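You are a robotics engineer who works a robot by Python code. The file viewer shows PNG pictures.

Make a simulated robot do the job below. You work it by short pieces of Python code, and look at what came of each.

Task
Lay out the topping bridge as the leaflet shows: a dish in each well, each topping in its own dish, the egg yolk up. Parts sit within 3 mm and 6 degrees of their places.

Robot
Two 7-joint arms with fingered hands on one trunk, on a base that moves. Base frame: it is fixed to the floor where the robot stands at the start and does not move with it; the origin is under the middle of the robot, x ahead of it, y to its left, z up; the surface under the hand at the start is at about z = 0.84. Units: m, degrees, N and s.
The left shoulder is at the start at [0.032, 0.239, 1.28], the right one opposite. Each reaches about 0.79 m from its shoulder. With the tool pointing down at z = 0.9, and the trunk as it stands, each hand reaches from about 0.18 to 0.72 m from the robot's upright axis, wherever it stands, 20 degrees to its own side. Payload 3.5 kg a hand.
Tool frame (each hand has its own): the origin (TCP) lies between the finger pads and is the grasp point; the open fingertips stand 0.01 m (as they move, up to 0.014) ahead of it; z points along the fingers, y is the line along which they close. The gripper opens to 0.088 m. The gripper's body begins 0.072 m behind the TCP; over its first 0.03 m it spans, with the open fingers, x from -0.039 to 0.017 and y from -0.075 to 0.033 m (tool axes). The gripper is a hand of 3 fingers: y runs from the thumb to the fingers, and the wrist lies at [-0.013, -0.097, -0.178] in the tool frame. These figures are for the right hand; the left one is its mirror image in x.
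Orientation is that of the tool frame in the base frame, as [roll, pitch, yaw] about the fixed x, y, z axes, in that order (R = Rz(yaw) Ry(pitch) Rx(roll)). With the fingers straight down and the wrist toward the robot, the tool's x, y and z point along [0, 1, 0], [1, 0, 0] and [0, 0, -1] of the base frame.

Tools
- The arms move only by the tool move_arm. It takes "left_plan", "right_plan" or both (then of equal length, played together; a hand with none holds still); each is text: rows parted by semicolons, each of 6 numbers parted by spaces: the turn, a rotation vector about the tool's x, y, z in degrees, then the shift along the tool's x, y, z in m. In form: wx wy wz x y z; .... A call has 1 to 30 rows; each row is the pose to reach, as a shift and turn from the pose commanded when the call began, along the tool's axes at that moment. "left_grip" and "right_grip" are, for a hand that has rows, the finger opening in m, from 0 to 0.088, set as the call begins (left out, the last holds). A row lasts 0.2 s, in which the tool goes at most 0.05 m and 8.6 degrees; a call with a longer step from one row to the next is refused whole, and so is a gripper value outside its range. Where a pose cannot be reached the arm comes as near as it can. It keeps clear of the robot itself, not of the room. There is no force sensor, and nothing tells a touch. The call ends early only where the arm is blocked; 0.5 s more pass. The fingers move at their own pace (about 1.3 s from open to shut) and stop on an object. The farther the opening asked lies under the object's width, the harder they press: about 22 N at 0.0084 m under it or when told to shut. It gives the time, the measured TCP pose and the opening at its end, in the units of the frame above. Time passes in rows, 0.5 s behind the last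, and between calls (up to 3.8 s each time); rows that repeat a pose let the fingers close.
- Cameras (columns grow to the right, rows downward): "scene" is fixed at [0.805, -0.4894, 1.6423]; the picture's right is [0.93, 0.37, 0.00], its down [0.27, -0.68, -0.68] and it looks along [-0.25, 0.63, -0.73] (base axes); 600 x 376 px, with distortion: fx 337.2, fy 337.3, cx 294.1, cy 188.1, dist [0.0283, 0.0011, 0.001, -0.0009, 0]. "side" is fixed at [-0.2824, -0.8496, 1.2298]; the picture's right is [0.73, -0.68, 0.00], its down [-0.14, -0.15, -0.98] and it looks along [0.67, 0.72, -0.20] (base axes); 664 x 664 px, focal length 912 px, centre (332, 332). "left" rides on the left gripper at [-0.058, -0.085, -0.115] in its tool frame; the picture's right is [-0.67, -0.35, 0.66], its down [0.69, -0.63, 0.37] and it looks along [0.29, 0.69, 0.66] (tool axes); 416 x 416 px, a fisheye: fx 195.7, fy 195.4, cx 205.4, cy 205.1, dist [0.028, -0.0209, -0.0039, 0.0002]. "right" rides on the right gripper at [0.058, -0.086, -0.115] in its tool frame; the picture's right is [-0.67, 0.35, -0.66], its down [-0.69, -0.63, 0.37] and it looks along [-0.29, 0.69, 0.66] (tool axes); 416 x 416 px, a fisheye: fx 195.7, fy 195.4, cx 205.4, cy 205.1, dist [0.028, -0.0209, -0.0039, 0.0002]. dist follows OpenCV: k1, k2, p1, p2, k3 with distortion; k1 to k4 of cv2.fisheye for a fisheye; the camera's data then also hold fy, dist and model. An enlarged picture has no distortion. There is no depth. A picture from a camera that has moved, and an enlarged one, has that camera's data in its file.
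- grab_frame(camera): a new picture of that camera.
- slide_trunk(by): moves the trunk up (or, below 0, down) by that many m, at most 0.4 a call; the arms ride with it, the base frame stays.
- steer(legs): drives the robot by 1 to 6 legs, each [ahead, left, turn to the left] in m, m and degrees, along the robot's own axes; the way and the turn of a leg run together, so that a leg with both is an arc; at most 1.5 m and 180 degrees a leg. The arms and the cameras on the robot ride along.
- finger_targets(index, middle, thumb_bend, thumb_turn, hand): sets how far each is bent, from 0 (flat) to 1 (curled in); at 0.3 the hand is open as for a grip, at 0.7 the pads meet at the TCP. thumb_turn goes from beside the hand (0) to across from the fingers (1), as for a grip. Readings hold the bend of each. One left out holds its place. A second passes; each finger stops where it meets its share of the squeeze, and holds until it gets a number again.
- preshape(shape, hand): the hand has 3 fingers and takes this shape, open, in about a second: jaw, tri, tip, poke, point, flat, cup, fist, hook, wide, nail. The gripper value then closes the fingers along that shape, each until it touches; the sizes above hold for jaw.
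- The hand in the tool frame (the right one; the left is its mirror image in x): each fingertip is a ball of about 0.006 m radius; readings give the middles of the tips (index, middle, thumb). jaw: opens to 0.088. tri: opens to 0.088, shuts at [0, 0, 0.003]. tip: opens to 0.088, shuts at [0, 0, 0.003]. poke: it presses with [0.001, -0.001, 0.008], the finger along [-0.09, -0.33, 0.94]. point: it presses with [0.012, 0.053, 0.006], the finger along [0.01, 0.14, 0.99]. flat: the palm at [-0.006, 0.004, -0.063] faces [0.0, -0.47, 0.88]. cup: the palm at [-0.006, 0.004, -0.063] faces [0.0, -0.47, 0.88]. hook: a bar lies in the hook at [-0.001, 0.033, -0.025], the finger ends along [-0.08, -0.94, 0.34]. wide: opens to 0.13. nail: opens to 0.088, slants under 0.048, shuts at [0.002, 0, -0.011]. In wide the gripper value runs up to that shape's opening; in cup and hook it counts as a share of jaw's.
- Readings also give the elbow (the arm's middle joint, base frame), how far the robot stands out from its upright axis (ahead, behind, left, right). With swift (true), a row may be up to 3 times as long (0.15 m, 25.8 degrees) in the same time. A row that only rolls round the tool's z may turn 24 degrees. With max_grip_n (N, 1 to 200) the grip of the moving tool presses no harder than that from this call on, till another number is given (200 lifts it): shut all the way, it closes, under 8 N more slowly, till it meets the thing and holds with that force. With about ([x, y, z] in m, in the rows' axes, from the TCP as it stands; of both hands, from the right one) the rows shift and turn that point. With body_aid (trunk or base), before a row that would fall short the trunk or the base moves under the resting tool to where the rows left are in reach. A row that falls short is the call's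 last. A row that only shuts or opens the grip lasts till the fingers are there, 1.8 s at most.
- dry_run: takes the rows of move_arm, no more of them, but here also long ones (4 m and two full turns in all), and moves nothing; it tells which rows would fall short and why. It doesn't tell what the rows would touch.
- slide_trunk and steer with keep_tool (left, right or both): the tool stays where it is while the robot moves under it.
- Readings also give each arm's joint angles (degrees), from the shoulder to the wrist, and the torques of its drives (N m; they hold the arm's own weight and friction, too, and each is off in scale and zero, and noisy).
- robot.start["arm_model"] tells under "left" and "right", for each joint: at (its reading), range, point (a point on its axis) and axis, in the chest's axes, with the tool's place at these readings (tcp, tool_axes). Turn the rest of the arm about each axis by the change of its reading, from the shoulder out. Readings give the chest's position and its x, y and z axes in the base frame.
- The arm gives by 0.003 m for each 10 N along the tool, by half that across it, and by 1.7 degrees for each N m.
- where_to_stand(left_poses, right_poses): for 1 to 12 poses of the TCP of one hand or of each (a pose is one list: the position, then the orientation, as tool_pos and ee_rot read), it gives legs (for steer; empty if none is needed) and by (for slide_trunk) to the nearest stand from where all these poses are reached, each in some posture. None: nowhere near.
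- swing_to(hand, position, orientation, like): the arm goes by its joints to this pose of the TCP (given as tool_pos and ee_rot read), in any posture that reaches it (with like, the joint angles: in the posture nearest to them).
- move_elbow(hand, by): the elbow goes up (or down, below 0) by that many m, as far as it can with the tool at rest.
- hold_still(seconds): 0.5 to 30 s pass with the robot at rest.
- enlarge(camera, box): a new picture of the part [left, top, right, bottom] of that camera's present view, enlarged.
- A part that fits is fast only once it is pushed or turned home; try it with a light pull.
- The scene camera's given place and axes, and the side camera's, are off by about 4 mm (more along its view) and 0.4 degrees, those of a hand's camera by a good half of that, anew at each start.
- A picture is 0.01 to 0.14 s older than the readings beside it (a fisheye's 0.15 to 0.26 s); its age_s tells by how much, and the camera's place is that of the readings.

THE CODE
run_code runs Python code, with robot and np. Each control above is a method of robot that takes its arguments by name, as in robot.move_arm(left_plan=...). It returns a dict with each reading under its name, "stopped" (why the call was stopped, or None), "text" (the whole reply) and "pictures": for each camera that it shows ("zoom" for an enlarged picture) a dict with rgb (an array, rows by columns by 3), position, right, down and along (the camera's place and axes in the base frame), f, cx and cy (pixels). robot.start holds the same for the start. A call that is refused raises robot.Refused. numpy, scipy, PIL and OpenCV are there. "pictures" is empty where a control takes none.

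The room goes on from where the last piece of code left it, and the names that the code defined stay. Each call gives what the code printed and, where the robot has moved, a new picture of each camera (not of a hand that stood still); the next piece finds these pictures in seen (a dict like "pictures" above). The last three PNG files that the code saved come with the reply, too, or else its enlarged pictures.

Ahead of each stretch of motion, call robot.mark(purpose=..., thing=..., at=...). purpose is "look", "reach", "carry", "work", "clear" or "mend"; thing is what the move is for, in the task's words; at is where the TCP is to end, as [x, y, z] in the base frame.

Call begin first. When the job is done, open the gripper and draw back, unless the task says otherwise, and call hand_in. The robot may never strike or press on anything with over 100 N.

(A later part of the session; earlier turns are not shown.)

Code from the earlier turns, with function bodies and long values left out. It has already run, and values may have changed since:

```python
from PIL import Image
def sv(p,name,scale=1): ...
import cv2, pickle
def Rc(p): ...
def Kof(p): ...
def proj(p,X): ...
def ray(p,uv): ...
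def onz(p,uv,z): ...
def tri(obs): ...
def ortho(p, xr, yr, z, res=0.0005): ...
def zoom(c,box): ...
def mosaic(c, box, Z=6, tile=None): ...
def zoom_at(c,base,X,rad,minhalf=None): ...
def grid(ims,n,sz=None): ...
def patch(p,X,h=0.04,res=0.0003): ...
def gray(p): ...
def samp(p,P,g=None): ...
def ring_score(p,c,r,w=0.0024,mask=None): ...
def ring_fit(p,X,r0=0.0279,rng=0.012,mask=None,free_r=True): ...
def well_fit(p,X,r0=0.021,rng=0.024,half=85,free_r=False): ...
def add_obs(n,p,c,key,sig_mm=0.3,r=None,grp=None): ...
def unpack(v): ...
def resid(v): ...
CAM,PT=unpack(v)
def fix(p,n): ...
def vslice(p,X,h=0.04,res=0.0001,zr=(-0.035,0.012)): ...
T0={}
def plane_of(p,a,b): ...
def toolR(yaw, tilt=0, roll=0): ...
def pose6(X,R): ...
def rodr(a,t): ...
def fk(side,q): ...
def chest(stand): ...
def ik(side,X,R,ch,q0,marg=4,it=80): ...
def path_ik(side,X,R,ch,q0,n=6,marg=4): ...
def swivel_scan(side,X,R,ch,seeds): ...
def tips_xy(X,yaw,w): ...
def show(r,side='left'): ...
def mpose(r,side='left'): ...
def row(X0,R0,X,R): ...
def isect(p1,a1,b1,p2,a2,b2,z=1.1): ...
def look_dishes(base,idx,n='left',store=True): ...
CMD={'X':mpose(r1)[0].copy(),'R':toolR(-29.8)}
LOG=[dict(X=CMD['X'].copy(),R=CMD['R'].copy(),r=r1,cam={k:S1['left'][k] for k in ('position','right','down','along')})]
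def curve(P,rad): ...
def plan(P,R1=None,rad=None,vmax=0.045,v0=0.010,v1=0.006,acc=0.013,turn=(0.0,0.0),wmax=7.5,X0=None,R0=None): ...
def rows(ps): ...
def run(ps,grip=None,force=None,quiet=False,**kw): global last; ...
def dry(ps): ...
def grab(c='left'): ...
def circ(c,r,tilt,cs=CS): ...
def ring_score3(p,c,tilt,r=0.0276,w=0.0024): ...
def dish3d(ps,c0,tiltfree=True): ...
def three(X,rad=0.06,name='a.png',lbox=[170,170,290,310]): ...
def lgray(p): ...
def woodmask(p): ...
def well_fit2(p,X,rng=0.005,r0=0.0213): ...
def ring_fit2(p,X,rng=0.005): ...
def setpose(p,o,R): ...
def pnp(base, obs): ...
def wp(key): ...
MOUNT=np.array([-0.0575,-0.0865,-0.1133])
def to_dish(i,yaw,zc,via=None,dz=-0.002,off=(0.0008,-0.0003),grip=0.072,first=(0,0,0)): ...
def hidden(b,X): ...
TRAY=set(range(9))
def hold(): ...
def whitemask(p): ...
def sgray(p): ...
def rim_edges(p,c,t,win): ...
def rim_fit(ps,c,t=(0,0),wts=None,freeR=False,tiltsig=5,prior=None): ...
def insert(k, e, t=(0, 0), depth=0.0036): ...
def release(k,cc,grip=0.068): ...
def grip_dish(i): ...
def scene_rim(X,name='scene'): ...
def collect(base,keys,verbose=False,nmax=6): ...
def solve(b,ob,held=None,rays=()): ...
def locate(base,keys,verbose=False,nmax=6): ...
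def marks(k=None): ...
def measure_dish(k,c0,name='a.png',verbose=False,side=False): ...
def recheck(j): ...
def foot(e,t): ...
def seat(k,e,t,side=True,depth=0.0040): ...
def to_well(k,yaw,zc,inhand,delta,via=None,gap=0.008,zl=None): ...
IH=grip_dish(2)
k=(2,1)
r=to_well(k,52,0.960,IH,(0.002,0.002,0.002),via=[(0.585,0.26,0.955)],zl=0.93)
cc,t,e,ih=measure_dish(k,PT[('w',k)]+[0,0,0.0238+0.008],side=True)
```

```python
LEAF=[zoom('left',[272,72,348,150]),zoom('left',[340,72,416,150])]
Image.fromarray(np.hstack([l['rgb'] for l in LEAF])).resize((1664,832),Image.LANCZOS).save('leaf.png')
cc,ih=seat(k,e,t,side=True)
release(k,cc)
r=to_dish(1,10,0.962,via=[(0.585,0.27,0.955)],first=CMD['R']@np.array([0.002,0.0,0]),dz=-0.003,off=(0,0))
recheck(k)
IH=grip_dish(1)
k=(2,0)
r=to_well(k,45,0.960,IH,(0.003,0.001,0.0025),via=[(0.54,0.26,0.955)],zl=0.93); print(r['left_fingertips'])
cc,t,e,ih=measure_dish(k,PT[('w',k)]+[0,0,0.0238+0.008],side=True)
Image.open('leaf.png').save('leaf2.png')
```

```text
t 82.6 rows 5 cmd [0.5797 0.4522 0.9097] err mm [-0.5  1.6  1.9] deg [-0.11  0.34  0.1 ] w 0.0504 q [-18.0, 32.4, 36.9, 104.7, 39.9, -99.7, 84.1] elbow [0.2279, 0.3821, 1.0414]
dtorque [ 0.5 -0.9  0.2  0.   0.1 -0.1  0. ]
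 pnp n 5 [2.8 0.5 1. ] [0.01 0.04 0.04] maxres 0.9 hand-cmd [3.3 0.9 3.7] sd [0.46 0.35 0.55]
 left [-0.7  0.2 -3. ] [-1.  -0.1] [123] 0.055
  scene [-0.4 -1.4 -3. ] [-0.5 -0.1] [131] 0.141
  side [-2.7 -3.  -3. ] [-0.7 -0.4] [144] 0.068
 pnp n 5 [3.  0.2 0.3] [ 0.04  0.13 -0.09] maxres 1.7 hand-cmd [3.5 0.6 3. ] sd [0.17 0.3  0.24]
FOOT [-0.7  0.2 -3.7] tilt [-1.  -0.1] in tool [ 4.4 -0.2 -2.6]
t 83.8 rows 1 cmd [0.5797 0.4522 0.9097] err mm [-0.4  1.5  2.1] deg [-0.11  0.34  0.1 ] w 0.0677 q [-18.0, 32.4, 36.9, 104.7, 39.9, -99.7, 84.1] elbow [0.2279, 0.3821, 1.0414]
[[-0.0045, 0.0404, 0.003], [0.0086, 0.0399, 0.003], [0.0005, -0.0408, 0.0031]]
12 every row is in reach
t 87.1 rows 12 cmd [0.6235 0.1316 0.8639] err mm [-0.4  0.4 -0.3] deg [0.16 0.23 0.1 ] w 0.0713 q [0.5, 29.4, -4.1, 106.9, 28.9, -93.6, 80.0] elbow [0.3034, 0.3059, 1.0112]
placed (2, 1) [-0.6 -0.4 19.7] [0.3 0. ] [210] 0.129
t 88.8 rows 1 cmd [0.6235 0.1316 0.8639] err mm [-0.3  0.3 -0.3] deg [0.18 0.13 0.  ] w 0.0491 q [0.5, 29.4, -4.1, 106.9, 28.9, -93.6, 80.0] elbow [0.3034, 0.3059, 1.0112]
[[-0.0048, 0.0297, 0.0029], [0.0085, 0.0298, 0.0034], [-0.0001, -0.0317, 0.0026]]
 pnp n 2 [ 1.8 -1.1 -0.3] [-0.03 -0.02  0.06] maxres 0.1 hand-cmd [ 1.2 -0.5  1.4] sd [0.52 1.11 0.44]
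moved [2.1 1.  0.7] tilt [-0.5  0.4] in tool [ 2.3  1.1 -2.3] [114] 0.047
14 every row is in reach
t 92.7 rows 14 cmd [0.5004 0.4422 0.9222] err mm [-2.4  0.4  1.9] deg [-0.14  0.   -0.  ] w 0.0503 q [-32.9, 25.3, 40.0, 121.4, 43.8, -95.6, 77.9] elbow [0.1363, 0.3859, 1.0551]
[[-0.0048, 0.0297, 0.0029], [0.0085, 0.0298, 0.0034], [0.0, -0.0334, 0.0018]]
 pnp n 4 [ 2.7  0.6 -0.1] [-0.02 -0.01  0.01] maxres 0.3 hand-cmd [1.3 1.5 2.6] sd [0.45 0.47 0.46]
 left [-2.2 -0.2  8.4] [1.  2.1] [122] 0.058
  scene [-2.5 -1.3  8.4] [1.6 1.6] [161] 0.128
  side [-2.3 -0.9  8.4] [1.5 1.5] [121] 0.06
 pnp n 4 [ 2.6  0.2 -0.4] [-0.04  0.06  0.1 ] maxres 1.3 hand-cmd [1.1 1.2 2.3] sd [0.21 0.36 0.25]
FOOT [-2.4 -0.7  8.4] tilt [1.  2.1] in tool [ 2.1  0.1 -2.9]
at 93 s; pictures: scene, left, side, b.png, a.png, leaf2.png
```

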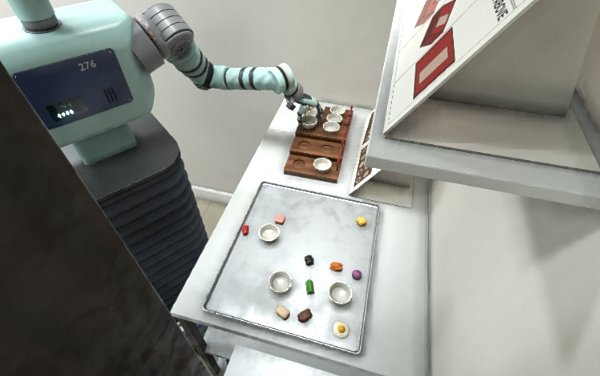

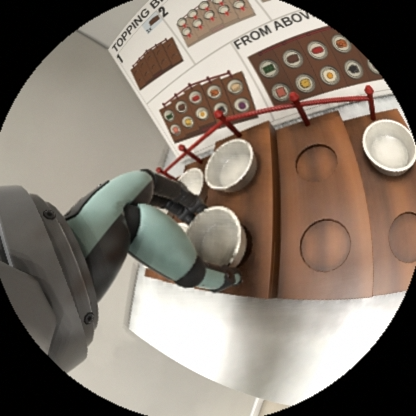

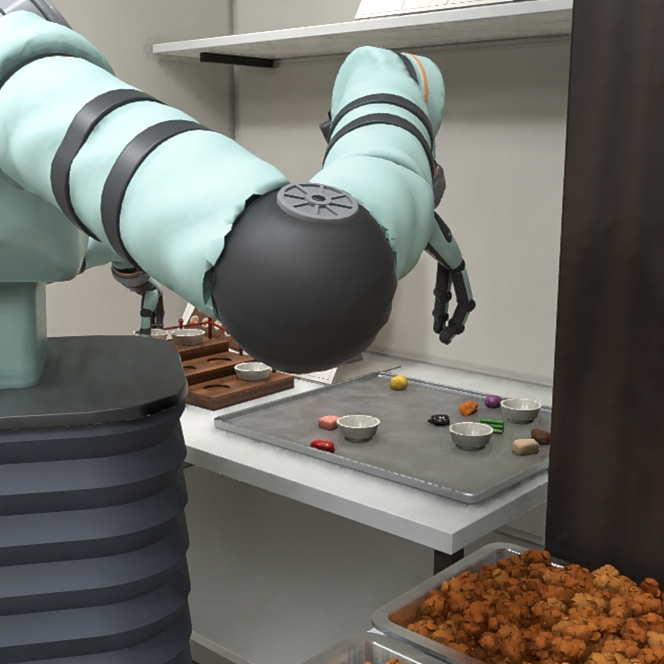

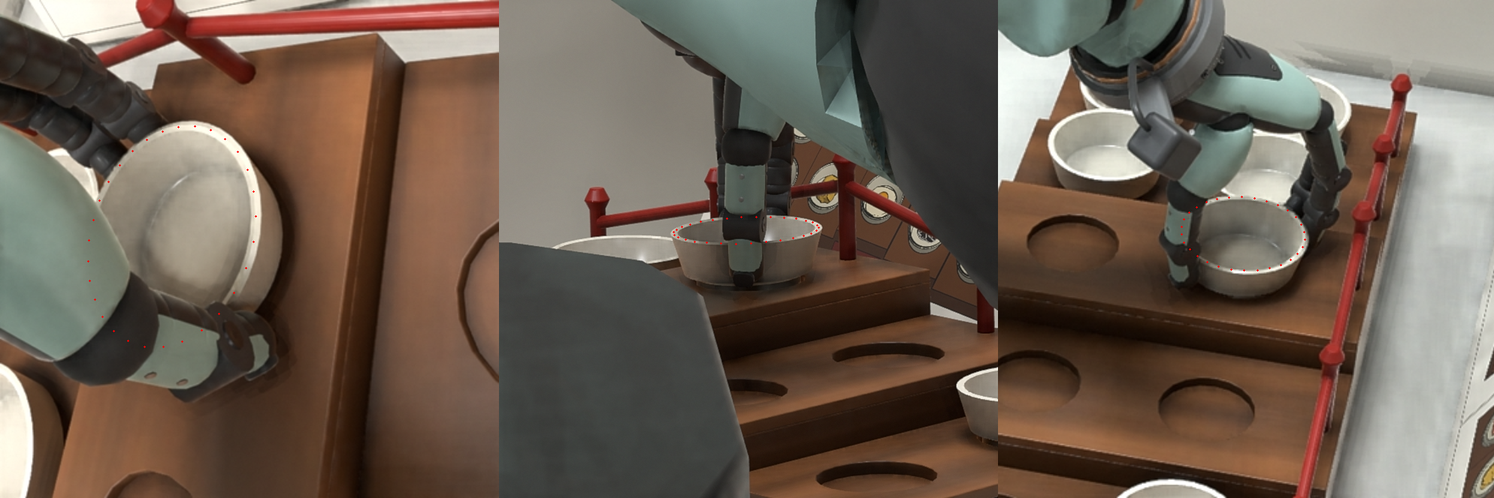

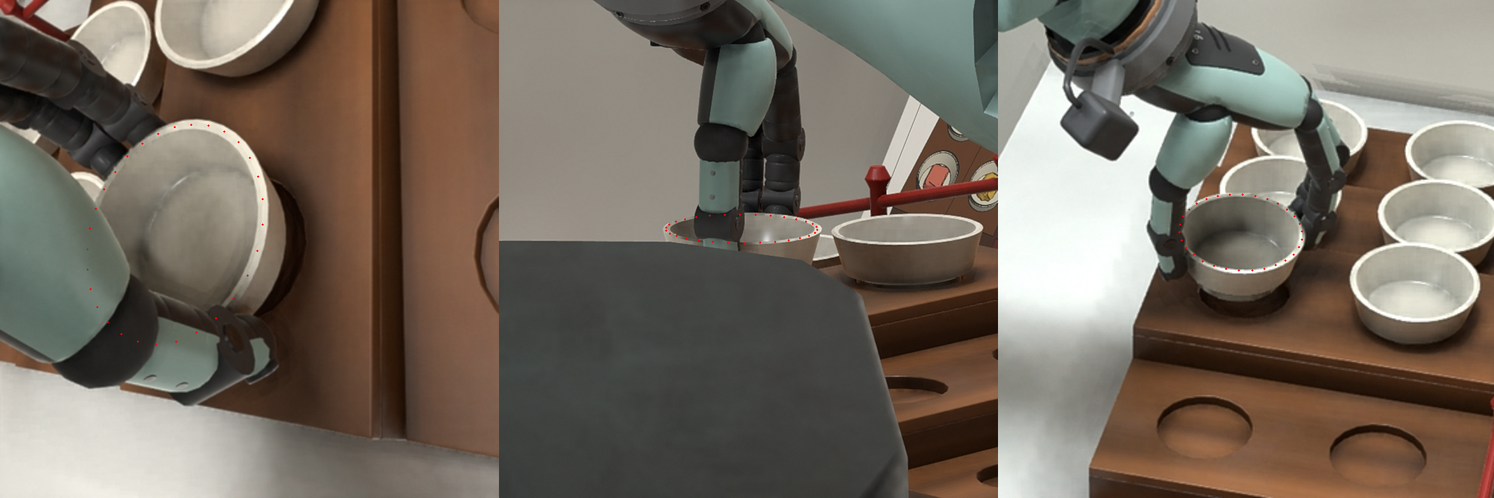

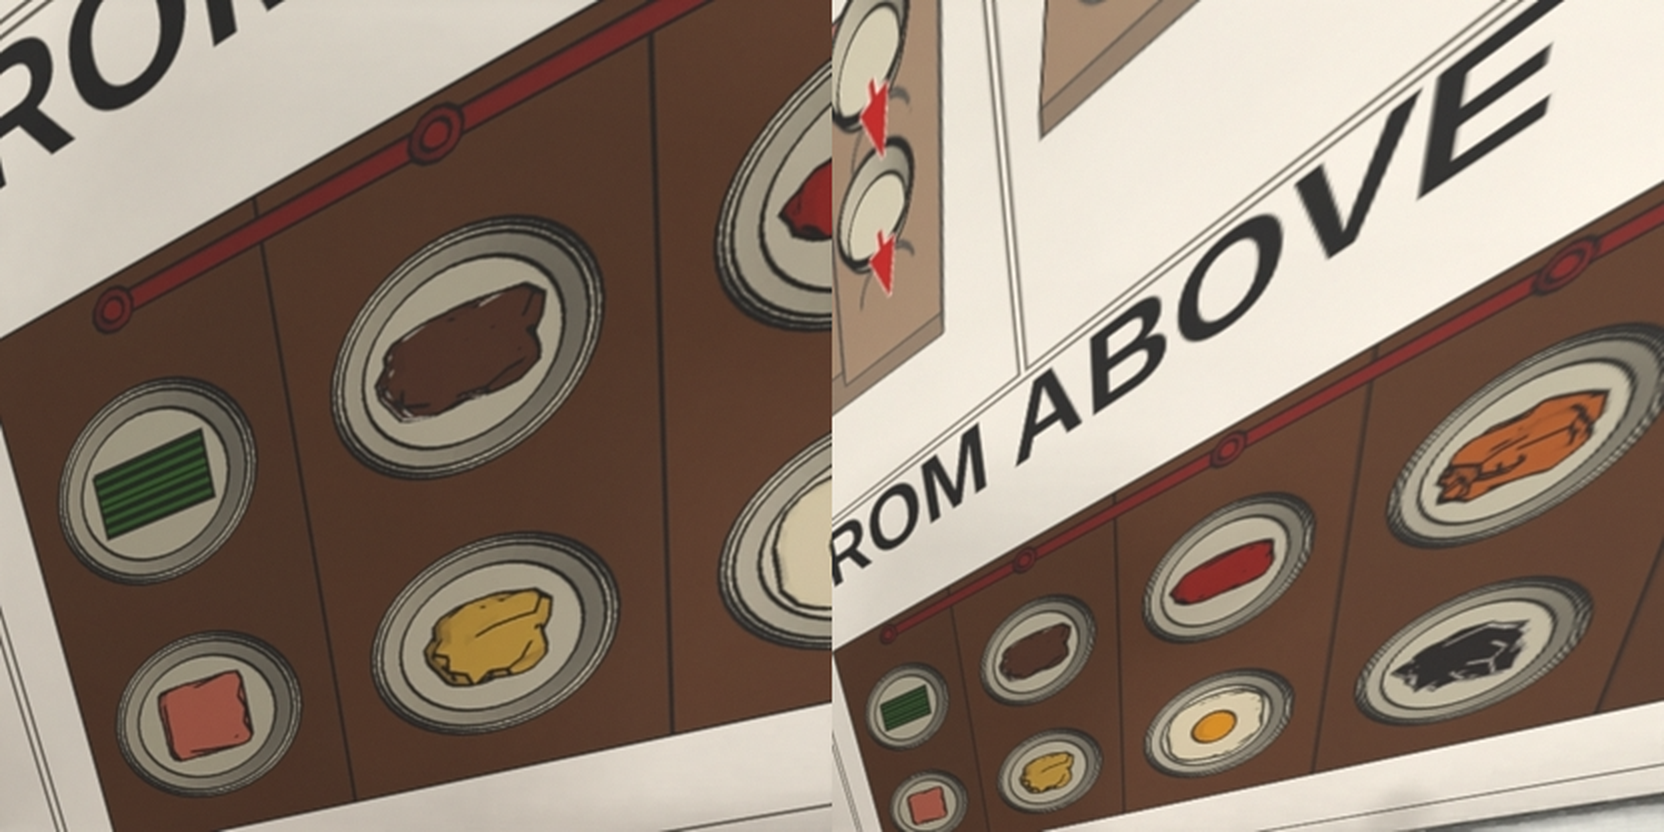

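```python
def seat(k,e,t,side=True,depth=0.0040):
    assert np.hypot(*e[:2])<0.006 and np.hypot(*t)<4 and 0.003<e[2]<0.014
    r=insert(k,e,t,depth=depth) if np.hypot(*t)>1.5 else insert(k,foot(e,t),depth=depth)
    cc,t,e,ih=measure_dish(k,PT[('w',k)]+[0,0,0.020],name='b.png',side=side)
    assert e[2]<-0.0018 and np.hypot(*t)<2.5 and np.hypot(*e[:2])<0.002, 'not seated'
    return cc,ih
cc,ih=seat(k,e+[0.0003,0,0],(1.3,1.8),side=False,depth=0.0036)
release(k,cc)
r=to_dish(3,-35,0.960,via=[(0.525,0.25,0.950)],first=CMD['R']@np.array([0.001,0.0,0]),dz=-0.002,off=(0,0))
recheck(k)
IH=grip_dish(3)
k=(1,1)
r=to_well(k,-39,0.942,IH,(0.001,0.002,0.002),via=[(0.58,0.27,0.942)],zl=0.92); print(r['left_fingertips'])
cc,t,e,ih=measure_dish(k,PT[('w',k)]+[0,0,0.0238+0.008],side=True)
```

```text
t 94.2 rows 5 cmd [0.5025 0.4429 0.9102] err mm [-0.6 -0.6  1.1] deg [-0.04  0.32 -0.1 ] w 0.0503 q [-33.1, 24.4, 39.5, 119.1, 41.8, -90.0, 75.9] elbow [0.1366, 0.3874, 1.0529]
dtorque [-1.3 -0.3 -0.2  0.4  0.   0.1 -0. ]
 pnp n 4 [2.3 0.8 0.3] [-0.03 -0.01 -0.01] maxres 0.4 hand-cmd [3.  1.4 2.4] sd [0.43 0.45 0.45]
 left [ 0.7  0.3 -3.6] [-0.3  0.3] [126] 0.065
  scene [ 0.5 -0.5 -3.6] [0.5 0.2] [177] 0.127
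 pnp n 4 [2.1 0.6 0.1] [-0.04  0.02  0.08] maxres 1.0 hand-cmd [2.8 1.2 2.2] sd [0.21 0.37 0.42]
FOOT [ 0.5  0.1 -3.8] tilt [-0.3  0.3] in tool [ 2.6 -0.4 -2.9]
t 95.3 rows 1 cmd [0.5025 0.4429 0.9102] err mm [-0.6 -0.7  1. ] deg [-0.04  0.32 -0.  ] w 0.0673 q [-33.1, 24.4, 39.4, 119.1, 41.8, -90.0, 75.9] elbow [0.1366, 0.3874, 1.0529]
[[-0.0053, 0.0389, 0.0022], [0.0089, 0.0404, 0.0033], [-0.0002, -0.0416, 0.0034]]
16 every row is in reach
t 99.0 rows 16 cmd [ 0.5438 -0.0046  0.8649] err mm [-0.7  0.5  1.5] deg [0.11 0.16 0.1 ] w 0.0716 q [2.1, 28.4, -17.7, 113.7, 37.0, -81.3, 46.5] elbow [0.3043, 0.294, 1.0057]
placed (2, 0) [ 0.1  0.1 19.7] [ 0.2 -0. ] [207] 0.132
t 101.3 rows 1 cmd [ 0.5438 -0.0046  0.8649] err mm [-1.6  1.7  1.4] deg [0.03 0.22 0.1 ] w 0.0515 q [2.1, 28.5, -17.7, 113.6, 36.9, -81.1, 46.4] elbow [0.3043, 0.294, 1.0057]
[[-0.0046, 0.0311, 0.0037], [0.0091, 0.0306, 0.0033], [0.0001, -0.0309, 0.0034]]
 pnp n 2 [-1.4  0.4 -0.9] [ 0.09 -0.07  0.08] maxres 0.6 hand-cmd [-0.1  1.1  2. ] sd [1.15 1.22 1.11]
moved [-0.1 -0.   0.6] tilt [-0.1  0.5] in tool [ 0.1  0.6 -0.6] [133] 0.054
14 every row is in reach
t 105.4 rows 14 cmd [0.5882 0.3758 0.9064] err mm [-0.5  1.7  2.5] deg [-0.16  0.13 -0.1 ] w 0.0515 q [-29.1, 51.9, 28.7, 92.3, 100.7, -65.7, -23.2] elbow [0.2333, 0.4535, 1.1222]
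[[-0.0046, 0.0311, 0.0037], [0.0098, 0.0304, 0.0034], [0.0009, -0.0312, 0.0035]]
 pnp n 5 [-1.   0.8 -0.2] [0.01 0.04 0.05] maxres 0.3 hand-cmd [-0.2  3.7  3.1] sd [0.36 0.36 0.27]
 left [-0.2  1.   8.7] [-0.2  0.3] [135] 0.055
  scene [-0.5  1.3  8.7] [-0.   0.4] [132] 0.137
  side [-0.1  2.1  8.7] [0.1 0.2] [132] 0.083
 pnp n 5 [-1.1  0.8 -0.2] [0.01 0.04 0.07] maxres 1.2 hand-cmd [-0.3  3.7  3.1] sd [0.18 0.18 0.18]
FOOT [-0.5  1.1  9. ] tilt [-0.2  0.3] in tool [ 0.1  1.7 -0.4]
at 105 s; pictures: scene, left, side, b.png, a.png
```

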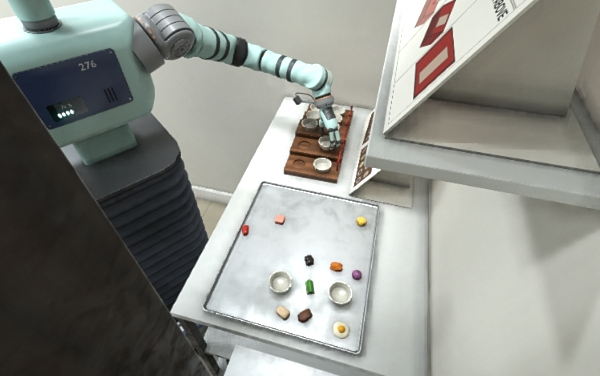

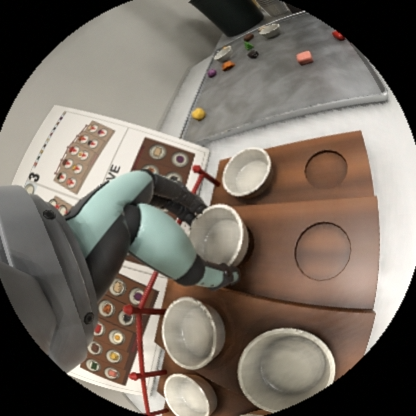

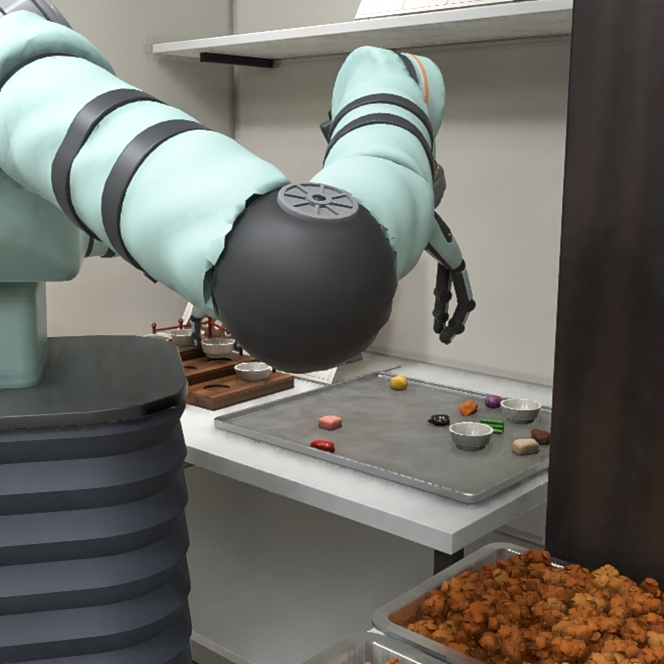

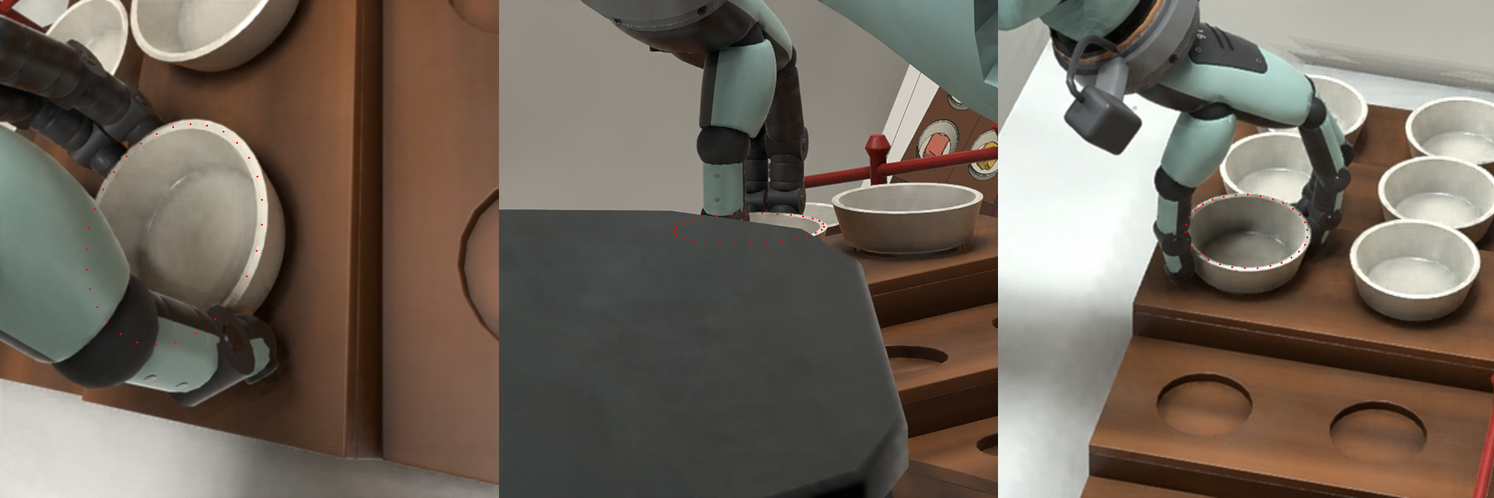

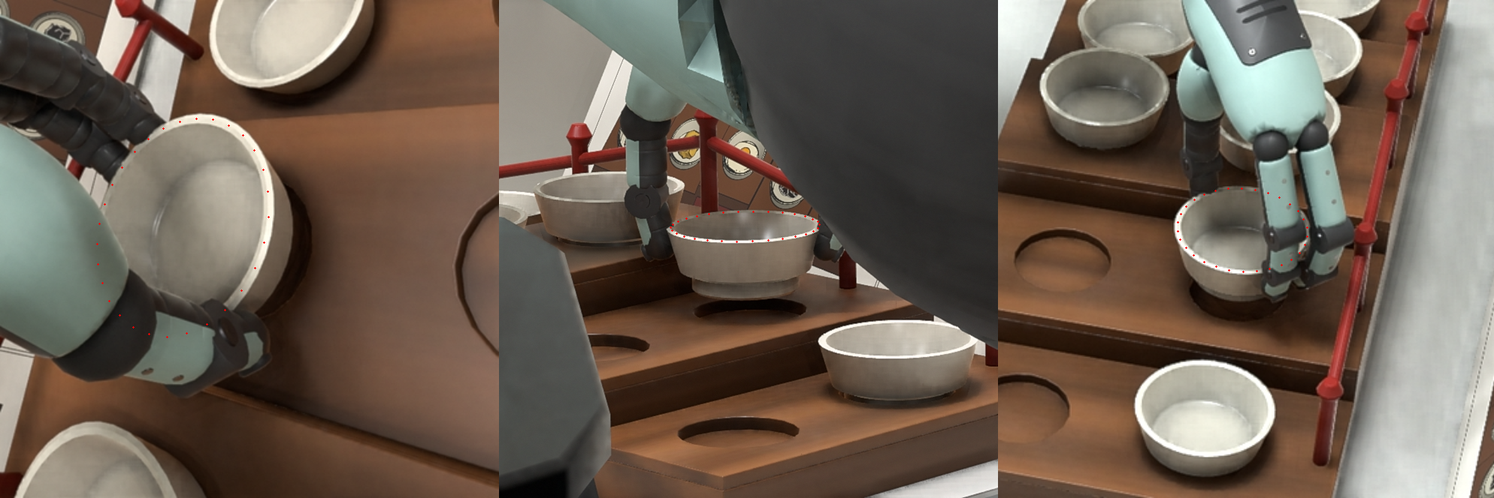

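```python
TV={n:[] for n in T0}
def snap_toppings(names):
    P=grab(); o,R=LOG[-1].get('pnp',(None,None)); b=fix(P,'left') if o is None else setpose(P,o,R); got=[]
    for n in names:
        X=T0[n]; v=X-b['position']; ang=np.degrees(np.arccos(v@b['along']/np.linalg.norm(v)))
        if ang<62 and not hidden(b,X) and np.linalg.norm(v)<0.33:
            z=zoom_at('left',P,X,0.026); TV[n].append(setpose(z,b['position'],Rc(b))); got.append(n)
    print('views',got)
cc,ih=seat(k,e,t,side=True)
release(k,cc)
r=to_dish(8,-30,0.942,via=[(0.585,0.24,0.94)],first=CMD['R']@np.array([0.0,0.0015,0]),dz=-0.0025,off=(0,0))
recheck(k)
IH=grip_dish(8); snap_toppings(T0)
k=(1,0)
r=to_well(k,-35,0.938,IH,(0.000,0.003,0.002),via=[(0.535,0.24,0.935)],zl=0.92); print(r['left_fingertips'])
cc,t,e,ih=measure_dish(k,PT[('w',k)]+[0,0,0.0238+0.008],side=True)
```

```text
t 106.8 rows 5 cmd [0.5888 0.3748 0.8934] err mm [-1.2  0.9  1.9] deg [-0.16  0.13 -0.1 ] w 0.0515 q [-27.9, 50.7, 27.4, 90.8, 99.6, -64.9, -24.7] elbow [0.234, 0.4517, 1.1167]
dtorque [ 0.8 -0.  -0.2 -0.3 -0.   0.   0. ]
 pnp n 5 [-1.   0.6  1.1] [ 0.03  0.01 -0.  ] maxres 0.2 hand-cmd [-0.5  2.9  3.5] sd [0.32 0.33 0.25]
 left [-0.3 -0.8 -3.4] [0.1 0.3] [132] 0.039
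  scene [-0.1 -1.  -3.4] [0.3 0.5] [130] 0.097
  side [-1.7 -2.7 -3.4] [0.2 0.1] [154] 0.086
 pnp n 5 [-0.9  0.6  1. ] [ 0.04 -0.01  0.01] maxres 0.8 hand-cmd [-0.5  2.9  3.5] sd [0.17 0.17 0.2 ]
FOOT [-0.2 -0.8 -3.7] tilt [0.1 0.3] in tool [-0.   1.6 -0.4]
t 108.0 rows 1 cmd [0.5888 0.3748 0.8934] err mm [-1.2  0.7  2. ] deg [-0.16  0.13 -0.1 ] w 0.0699 q [-27.9, 50.7, 27.4, 90.8, 99.6, -64.9, -24.7] elbow [0.234, 0.4517, 1.1167]
[[-0.0048, 0.0401, 0.0036], [0.0094, 0.0399, 0.0031], [0.0017, -0.0399, 0.0034]]
17 every row is in reach
t 112.4 rows 17 cmd [ 0.7756 -0.1021  0.8644] err mm [-1.3 -0.7  1.7] deg [ 0.07 -0.27 -0.  ] w 0.0743 q [49.8, 21.7, -21.9, 38.5, 42.9, -52.1, 25.1] elbow [0.462, 0.1151, 1.1104]
placed (1, 1) [-0.3 -1.  19.7] [0.3 0.1] [215] 0.092
t 113.9 rows 1 cmd [ 0.7756 -0.1021  0.8644] err mm [-1.3 -0.6  1.6] deg [ 0.07 -0.27 -0.  ] w 0.0493 q [49.8, 21.7, -21.9, 38.5, 42.9, -52.1, 25.1] elbow [0.462, 0.1151, 1.1104]
[[-0.0049, 0.0299, 0.0039], [0.0103, 0.0289, 0.0034], [0.0003, -0.0318, 0.0032]]
Traceback (most recent call last):
  File "code51", line 14, in <module>
    IH=grip_dish(8); snap_toppings(T0)
  File "code41", line 7, in grip_dish
    P=grab(); o,R=locate(P,[('d',j) for j in TRAY]+[('p',j) for j in DW],nmax=4)
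                  ~~~~~~^^^^^^^^^^^^^^^^^^^^^^^^^^^^^^^^^^^^^^^^^^^^^^^^^^^^^^^^
  File "code42", line 39, in locate
    b,ob=collect(base,keys,verbose,nmax); o,R,_=solve(b,ob); return o,R
                                                ~~~~~^^^^^^
  File "code42", line 36, in solve
    print(' pnp n',len(ob),(v[:3]*1e3).round(1),np.degrees(v[3:6]).round(2),'maxres',round(np.abs(res(v)[:-6]).max(),1),'hand-cmd',((o-CMD['R']@MOUNT-CMD['X'])*1e3).round(1),'sd',sd[-3:].round(2) if held is not None else sd[:3].round(2))
                                                                                           ~~~~~~~~~~~~~~~~~~~~~~~^^
ValueError: zero-size array to reduction operation maximum which has no identity
at 114 s; pictures: scene, left, side, b.png
```

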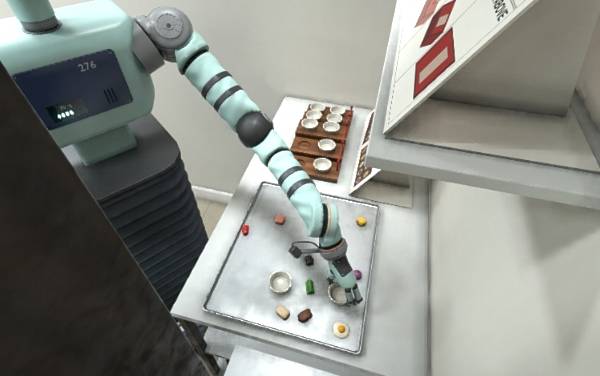

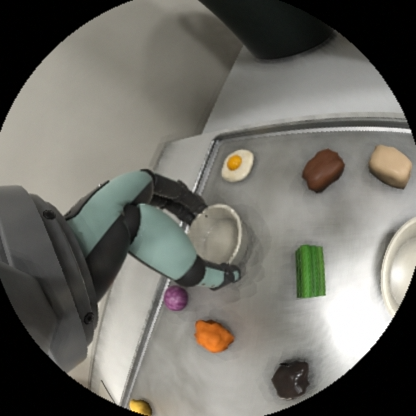

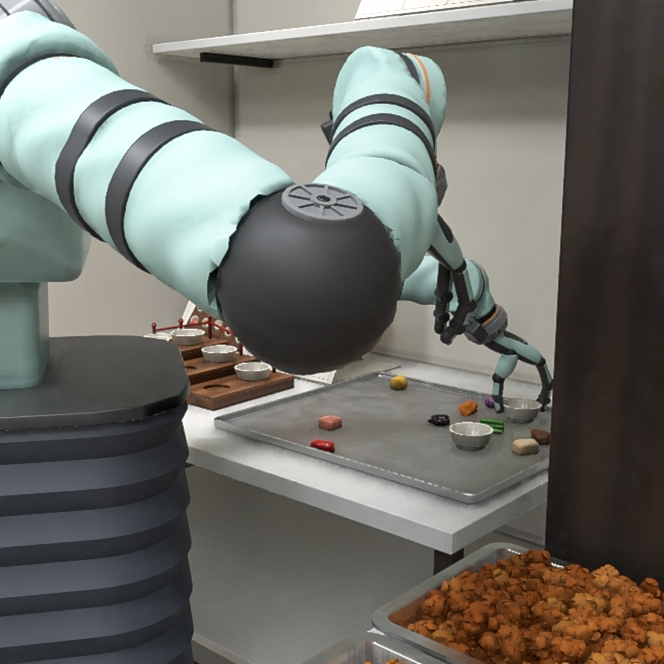

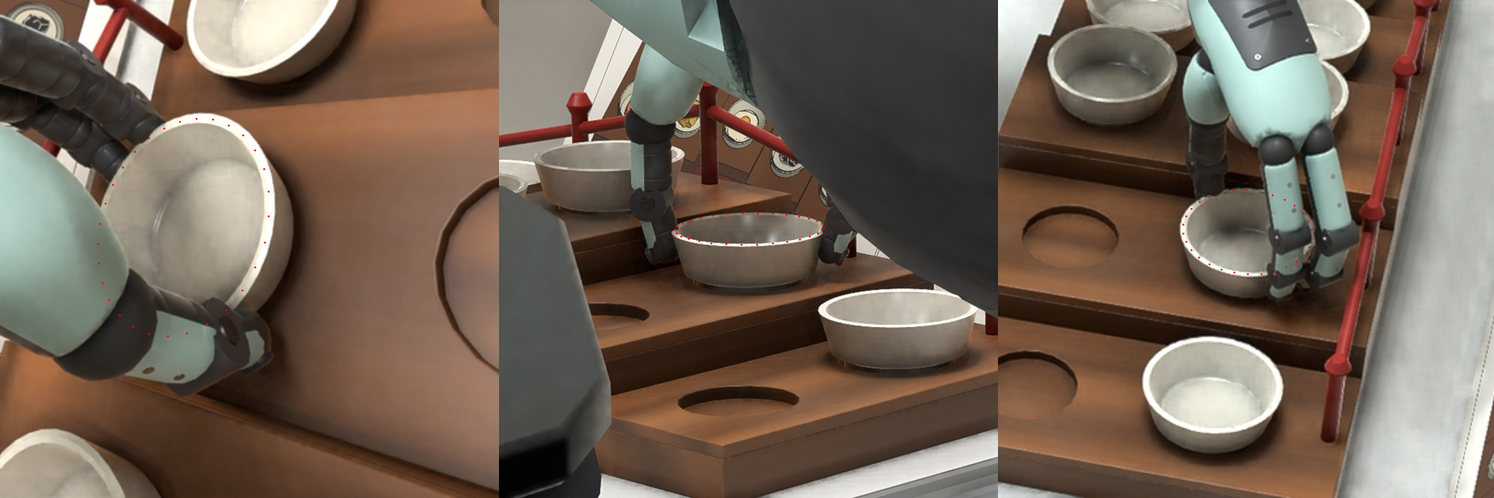

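```python
def held_locate(i):
    P=grab(); A=three(PT[('d',i)]); b=fix(P,'left')
    V={n:fix(A[n],n) for n in A}
    c,t,s=dish3d([V['side'],V['scene']],PT[('d',i)]); cw,tw,inf=rim_fit([V['side'],V['scene']],c,t)
    c,s=ring_fit2(V['left'],cw,0.006); cl,tl,inf2=rim_fit([V['left']],c)
    o=b['position']+cw-cl; R=Rc(b); LOG[-1]['pnp']=(o,R)
    ih=CMD['R'].T@(cw-(o-CMD['R']@MOUNT))
    print('moved',((cw-PT[('d',i)])*1e3).round(1),tw.round(1),tl.round(1),inf['n'],inf['med'],inf2['med'],'hand-cmd',((o-CMD['R']@MOUNT-CMD['X'])*1e3).round(1),'in tool',(ih*1e3).round(1))
    return ih
IH=held_locate(8); snap_toppings(T0)
ims=[cv2.resize(patch(TV[n][-1],T0[n],0.025,0.000125),(400,400)) for n in TV if TV[n]]
Image.fromarray(grid(ims,4)).save('c.png')
k=(1,0)
r=to_well(k,-35,0.938,IH,(0.000,0.003,0.002),via=[(0.535,0.24,0.935)],zl=0.92); print(r['left_fingertips'])
cc,t,e,ih=measure_dish(k,PT[('w',k)]+[0,0,0.0238+0.008],side=True)
```

```text
moved [ 0.5 -0.1  0.9] [0.6 0.5] [-0.4  0.9] [136, 108] 0.064 0.046 hand-cmd [-1.9  0.5  2.6] in tool [ 1.6  2.3 -0.8]
views ['green', 'brown', 'orange', 'tan', 'egg', 'black', 'purple']
18 every row is in reach
t 118.7 rows 18 cmd [0.5093 0.3649 0.9061] err mm [0.7 1.7 1.8] deg [ 0.   0.  -0.1] w 0.0503 q [-46.6, 49.1, 29.3, 109.2, 93.6, -52.9, -17.1] elbow [0.1621, 0.4721, 1.1599]
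[[-0.0049, 0.0299, 0.0039], [0.0093, 0.0292, 0.0036], [0.0001, -0.0346, 0.0021]]
 pnp n 5 [-1.9  0.1 -1. ] [0.02 0.05 0.06] maxres 1.8 hand-cmd [-0.7  2.7  2.3] sd [0.4  0.51 0.41]
 left [-2.3  0.1  8.3] [0.5 0.8] [132] 0.055
  scene [-2.3  1.   8.3] [0.8 0.9] [130] 0.159
  side [-2.8  6.   8.3] [-0.1  1.8] [90] 0.07
 pnp n 5 [-1.8  0.7 -0.8] [-0.07  0.01  0.1 ] maxres 12.5 hand-cmd [-0.7  3.2  2.5] sd [0.31 0.24 0.28]
FOOT [-2.5  0.4  8.7] tilt [0.5 0.8] in tool [ 0.7  0.7 -1. ]
at 119 s; pictures: scene, left, side, c.png, a.png
```

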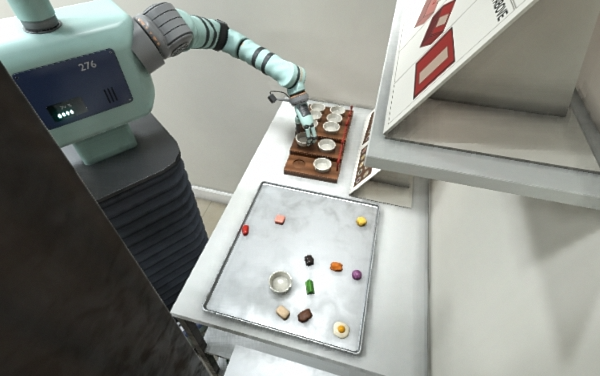

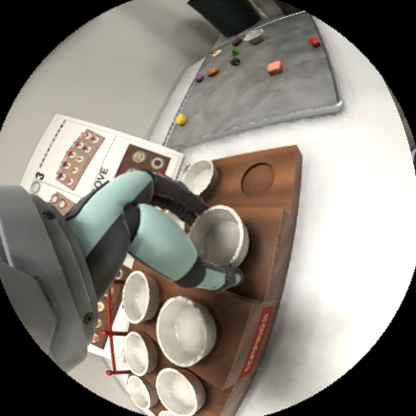

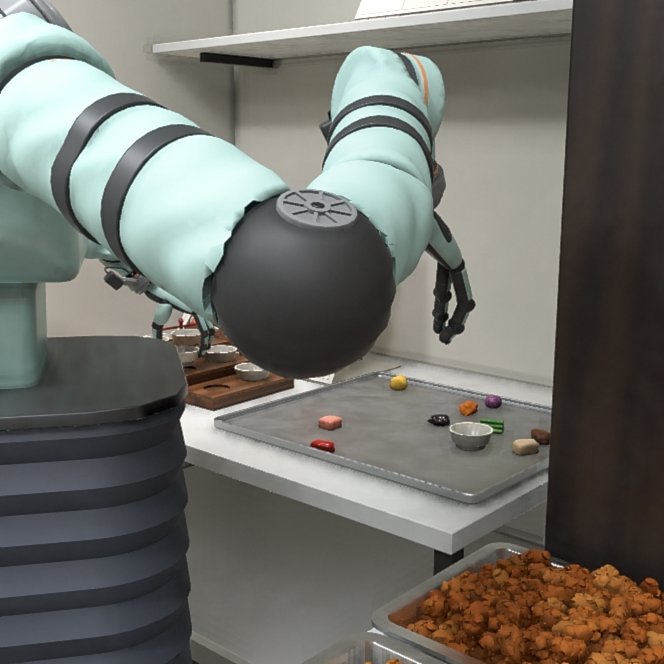

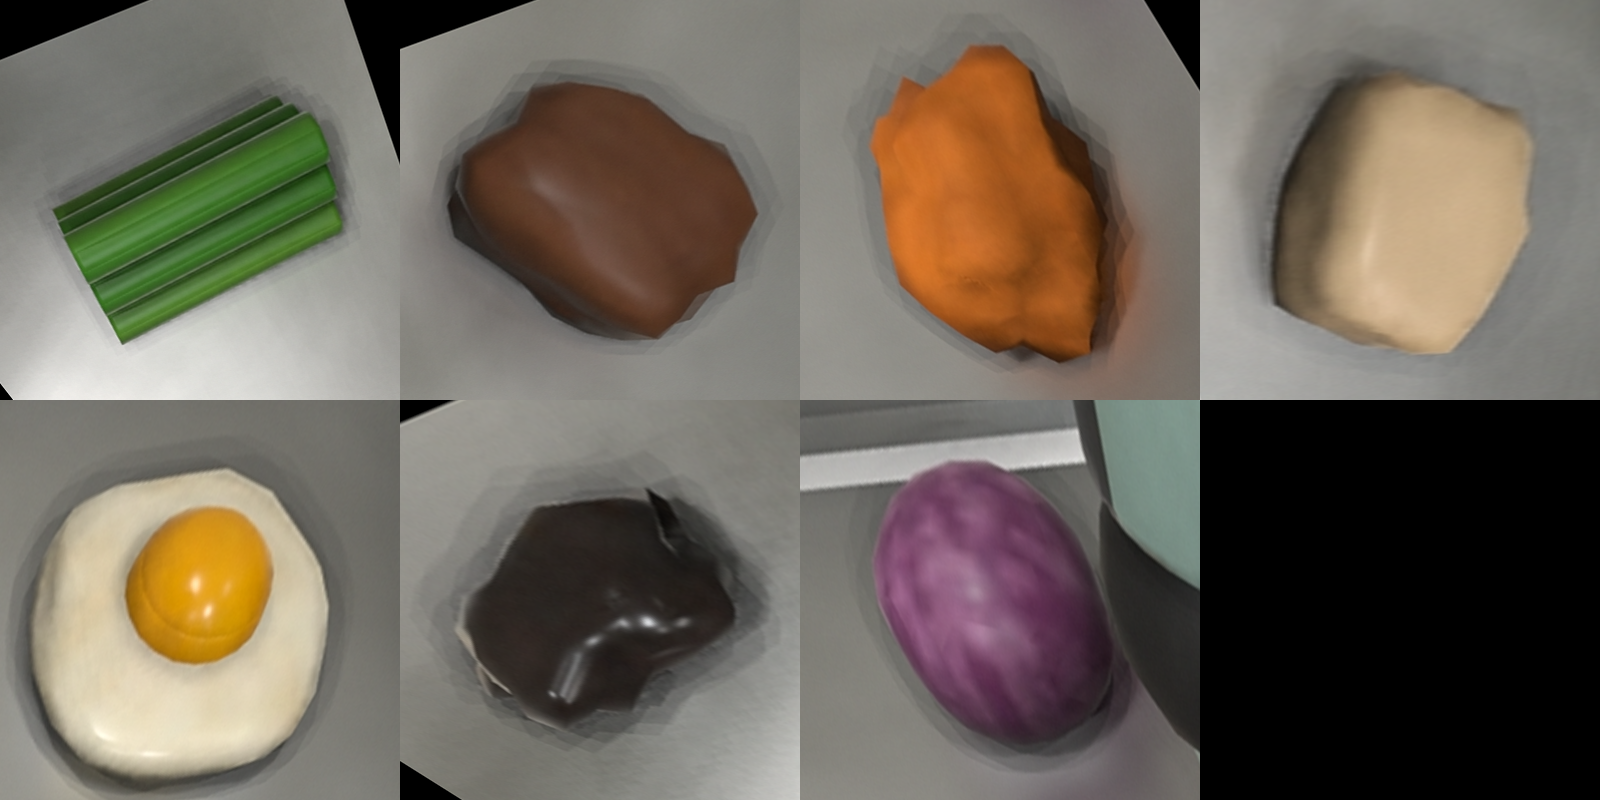

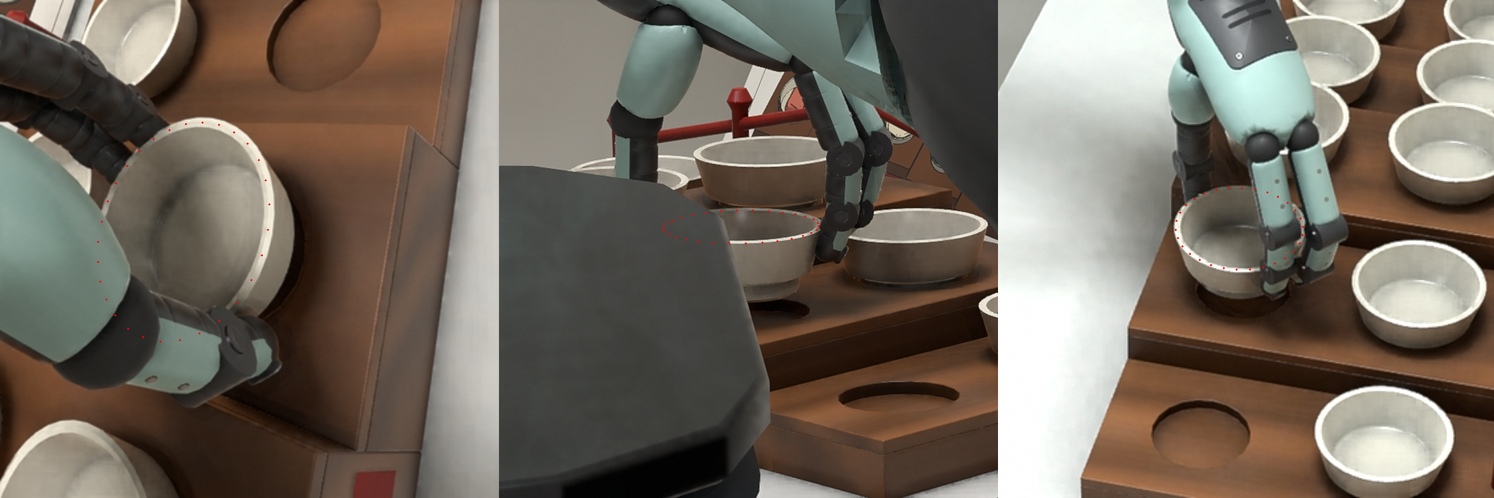

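```python
cc,ih=seat(k,e,t,side=False)
release(k,cc)
r=to_dish(7,-28,0.938,via=[(0.53,0.22,0.935)],first=CMD['R']@np.array([0.0,0.0005,0]),dz=-0.0025,off=(0.0005,-0.0005))
recheck(k)
TRAY.discard(7); r=run(hold(),grip=0.050); print(r['left_fingertips'])
IH=held_locate(7); snap_toppings(T0)
k=(0,0)
r=to_well(k,-30,0.925,IH,(-0.001,0.003,0.002),zl=0.92); print(r['left_fingertips'])
cc,t,e,ih=measure_dish(k,PT[('w',k)]+[0,0,0.0238+0.008],side=True)
```

```text
t 120.1 rows 5 cmd [0.5121 0.3643 0.8934] err mm [0.5 1.1 0.8] deg [ 0.   0.  -0.1] w 0.0503 q [-44.8, 48.3, 27.4, 107.2, 92.6, -52.1, -18.5] elbow [0.162, 0.4673, 1.1475]
dtorque [-1.  -0.7  0.   0.3 -0.   0.  -0. ]
 pnp n 5 [ 0.4  1.4 -0.4] [0.02 0.07 0.02] maxres 0.8 hand-cmd [-0.   2.4  1.9] sd [0.36 0.47 0.4 ]
 left [ 1.3 -0.9 -4.6] [0.3 0.2] [128] 0.058
  scene [ 0.5 -0.1 -4.6] [0.7 0.3] [148] 0.132
 pnp n 5 [ 0.3  1.5 -0.3] [-0.01  0.04  0.03] maxres 1.2 hand-cmd [-0.1  2.5  2. ] sd [0.21 0.21 0.26]
FOOT [ 0.8 -0.9 -4. ] tilt [0.3 0.2] in tool [ 0.7  0.6 -1.4]
t 121.2 rows 1 cmd [0.5121 0.3643 0.8934] err mm [0.5 1.1 0.8] deg [ 0.   0.  -0.1] w 0.0674 q [-44.8, 48.3, 27.4, 107.2, 92.6, -52.1, -18.4] elbow [0.162, 0.4673, 1.1475]
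[[-0.0044, 0.0391, 0.0041], [0.0087, 0.039, 0.0032], [-0.0001, -0.0412, 0.002]]
16 every row is in reach
t 125.6 rows 16 cmd [ 0.6305 -0.1289  0.8644] err mm [-0.2 -0.4  2. ] deg [0.14 0.04 0.  ] w 0.0722 q [29.3, 20.2, -27.1, 82.4, 31.8, -78.4, 58.1] elbow [0.3961, 0.1699, 1.036]
placed (1, 0) [ 0.8 -0.8 19.7] [0.3 0.1] [214] 0.09
t 127.1 rows 1 cmd [ 0.6305 -0.1289  0.8644] err mm [-0.2 -0.3  1.8] deg [0.18 0.13 0.  ] w 0.0499 q [29.3, 20.2, -27.1, 82.3, 31.8, -78.4, 58.1] elbow [0.3961, 0.1699, 1.036]
[[-0.0052, 0.0317, 0.0041], [0.0091, 0.0315, 0.0029], [0.0006, -0.0311, 0.0024]]
moved [ 2.4 -1.2  0.1] [-0.3  0.4] [-0.1  0.7] [171, 104] 0.071 0.048 hand-cmd [ 0.7 -0.1  2.2] in tool [ 1.   1.3 -0.4]
views ['brown', 'orange', 'tan', 'black']
15 every row is in reach
t 130.7 rows 15 cmd [0.521  0.2871 0.8885] err mm [-0.5  1.   2.9] deg [-0.21  0.24 -0.  ] w 0.0508 q [-40.5, 52.3, 16.0, 117.2, 67.2, -48.0, 13.1] elbow [0.1901, 0.4689, 1.1448]
[[-0.0052, 0.0317, 0.0041], [0.0092, 0.0302, 0.0041], [-0.0005, -0.0314, 0.0025]]
 pnp n 5 [-1.2  0.6 -0.1] [0.09 0.11 0.45] maxres 0.9 hand-cmd [-0.9  2.4  2.9] sd [0.55 0.48 0.59]
 left [-0.1 -0.5  7.9] [-1.3  1.2] [121] 0.059
  scene [-0.4 -0.   7.9] [-1.2  1. ] [111] 0.115
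  side [0.8 1.2 7.9] [-1.4  2.7] [81] 0.088
 pnp n 5 [-1.2  0.7  0.1] [0.05 0.09 0.49] maxres 0.7 hand-cmd [-0.9  2.5  3.1] sd [0.19 0.24 0.22]
FOOT [-0.3 -0.5  8.3] tilt [-1.3  1.2] in tool [0.8 1.  0.4]
at 131 s; pictures: scene, left, side, b.png, a.png
```

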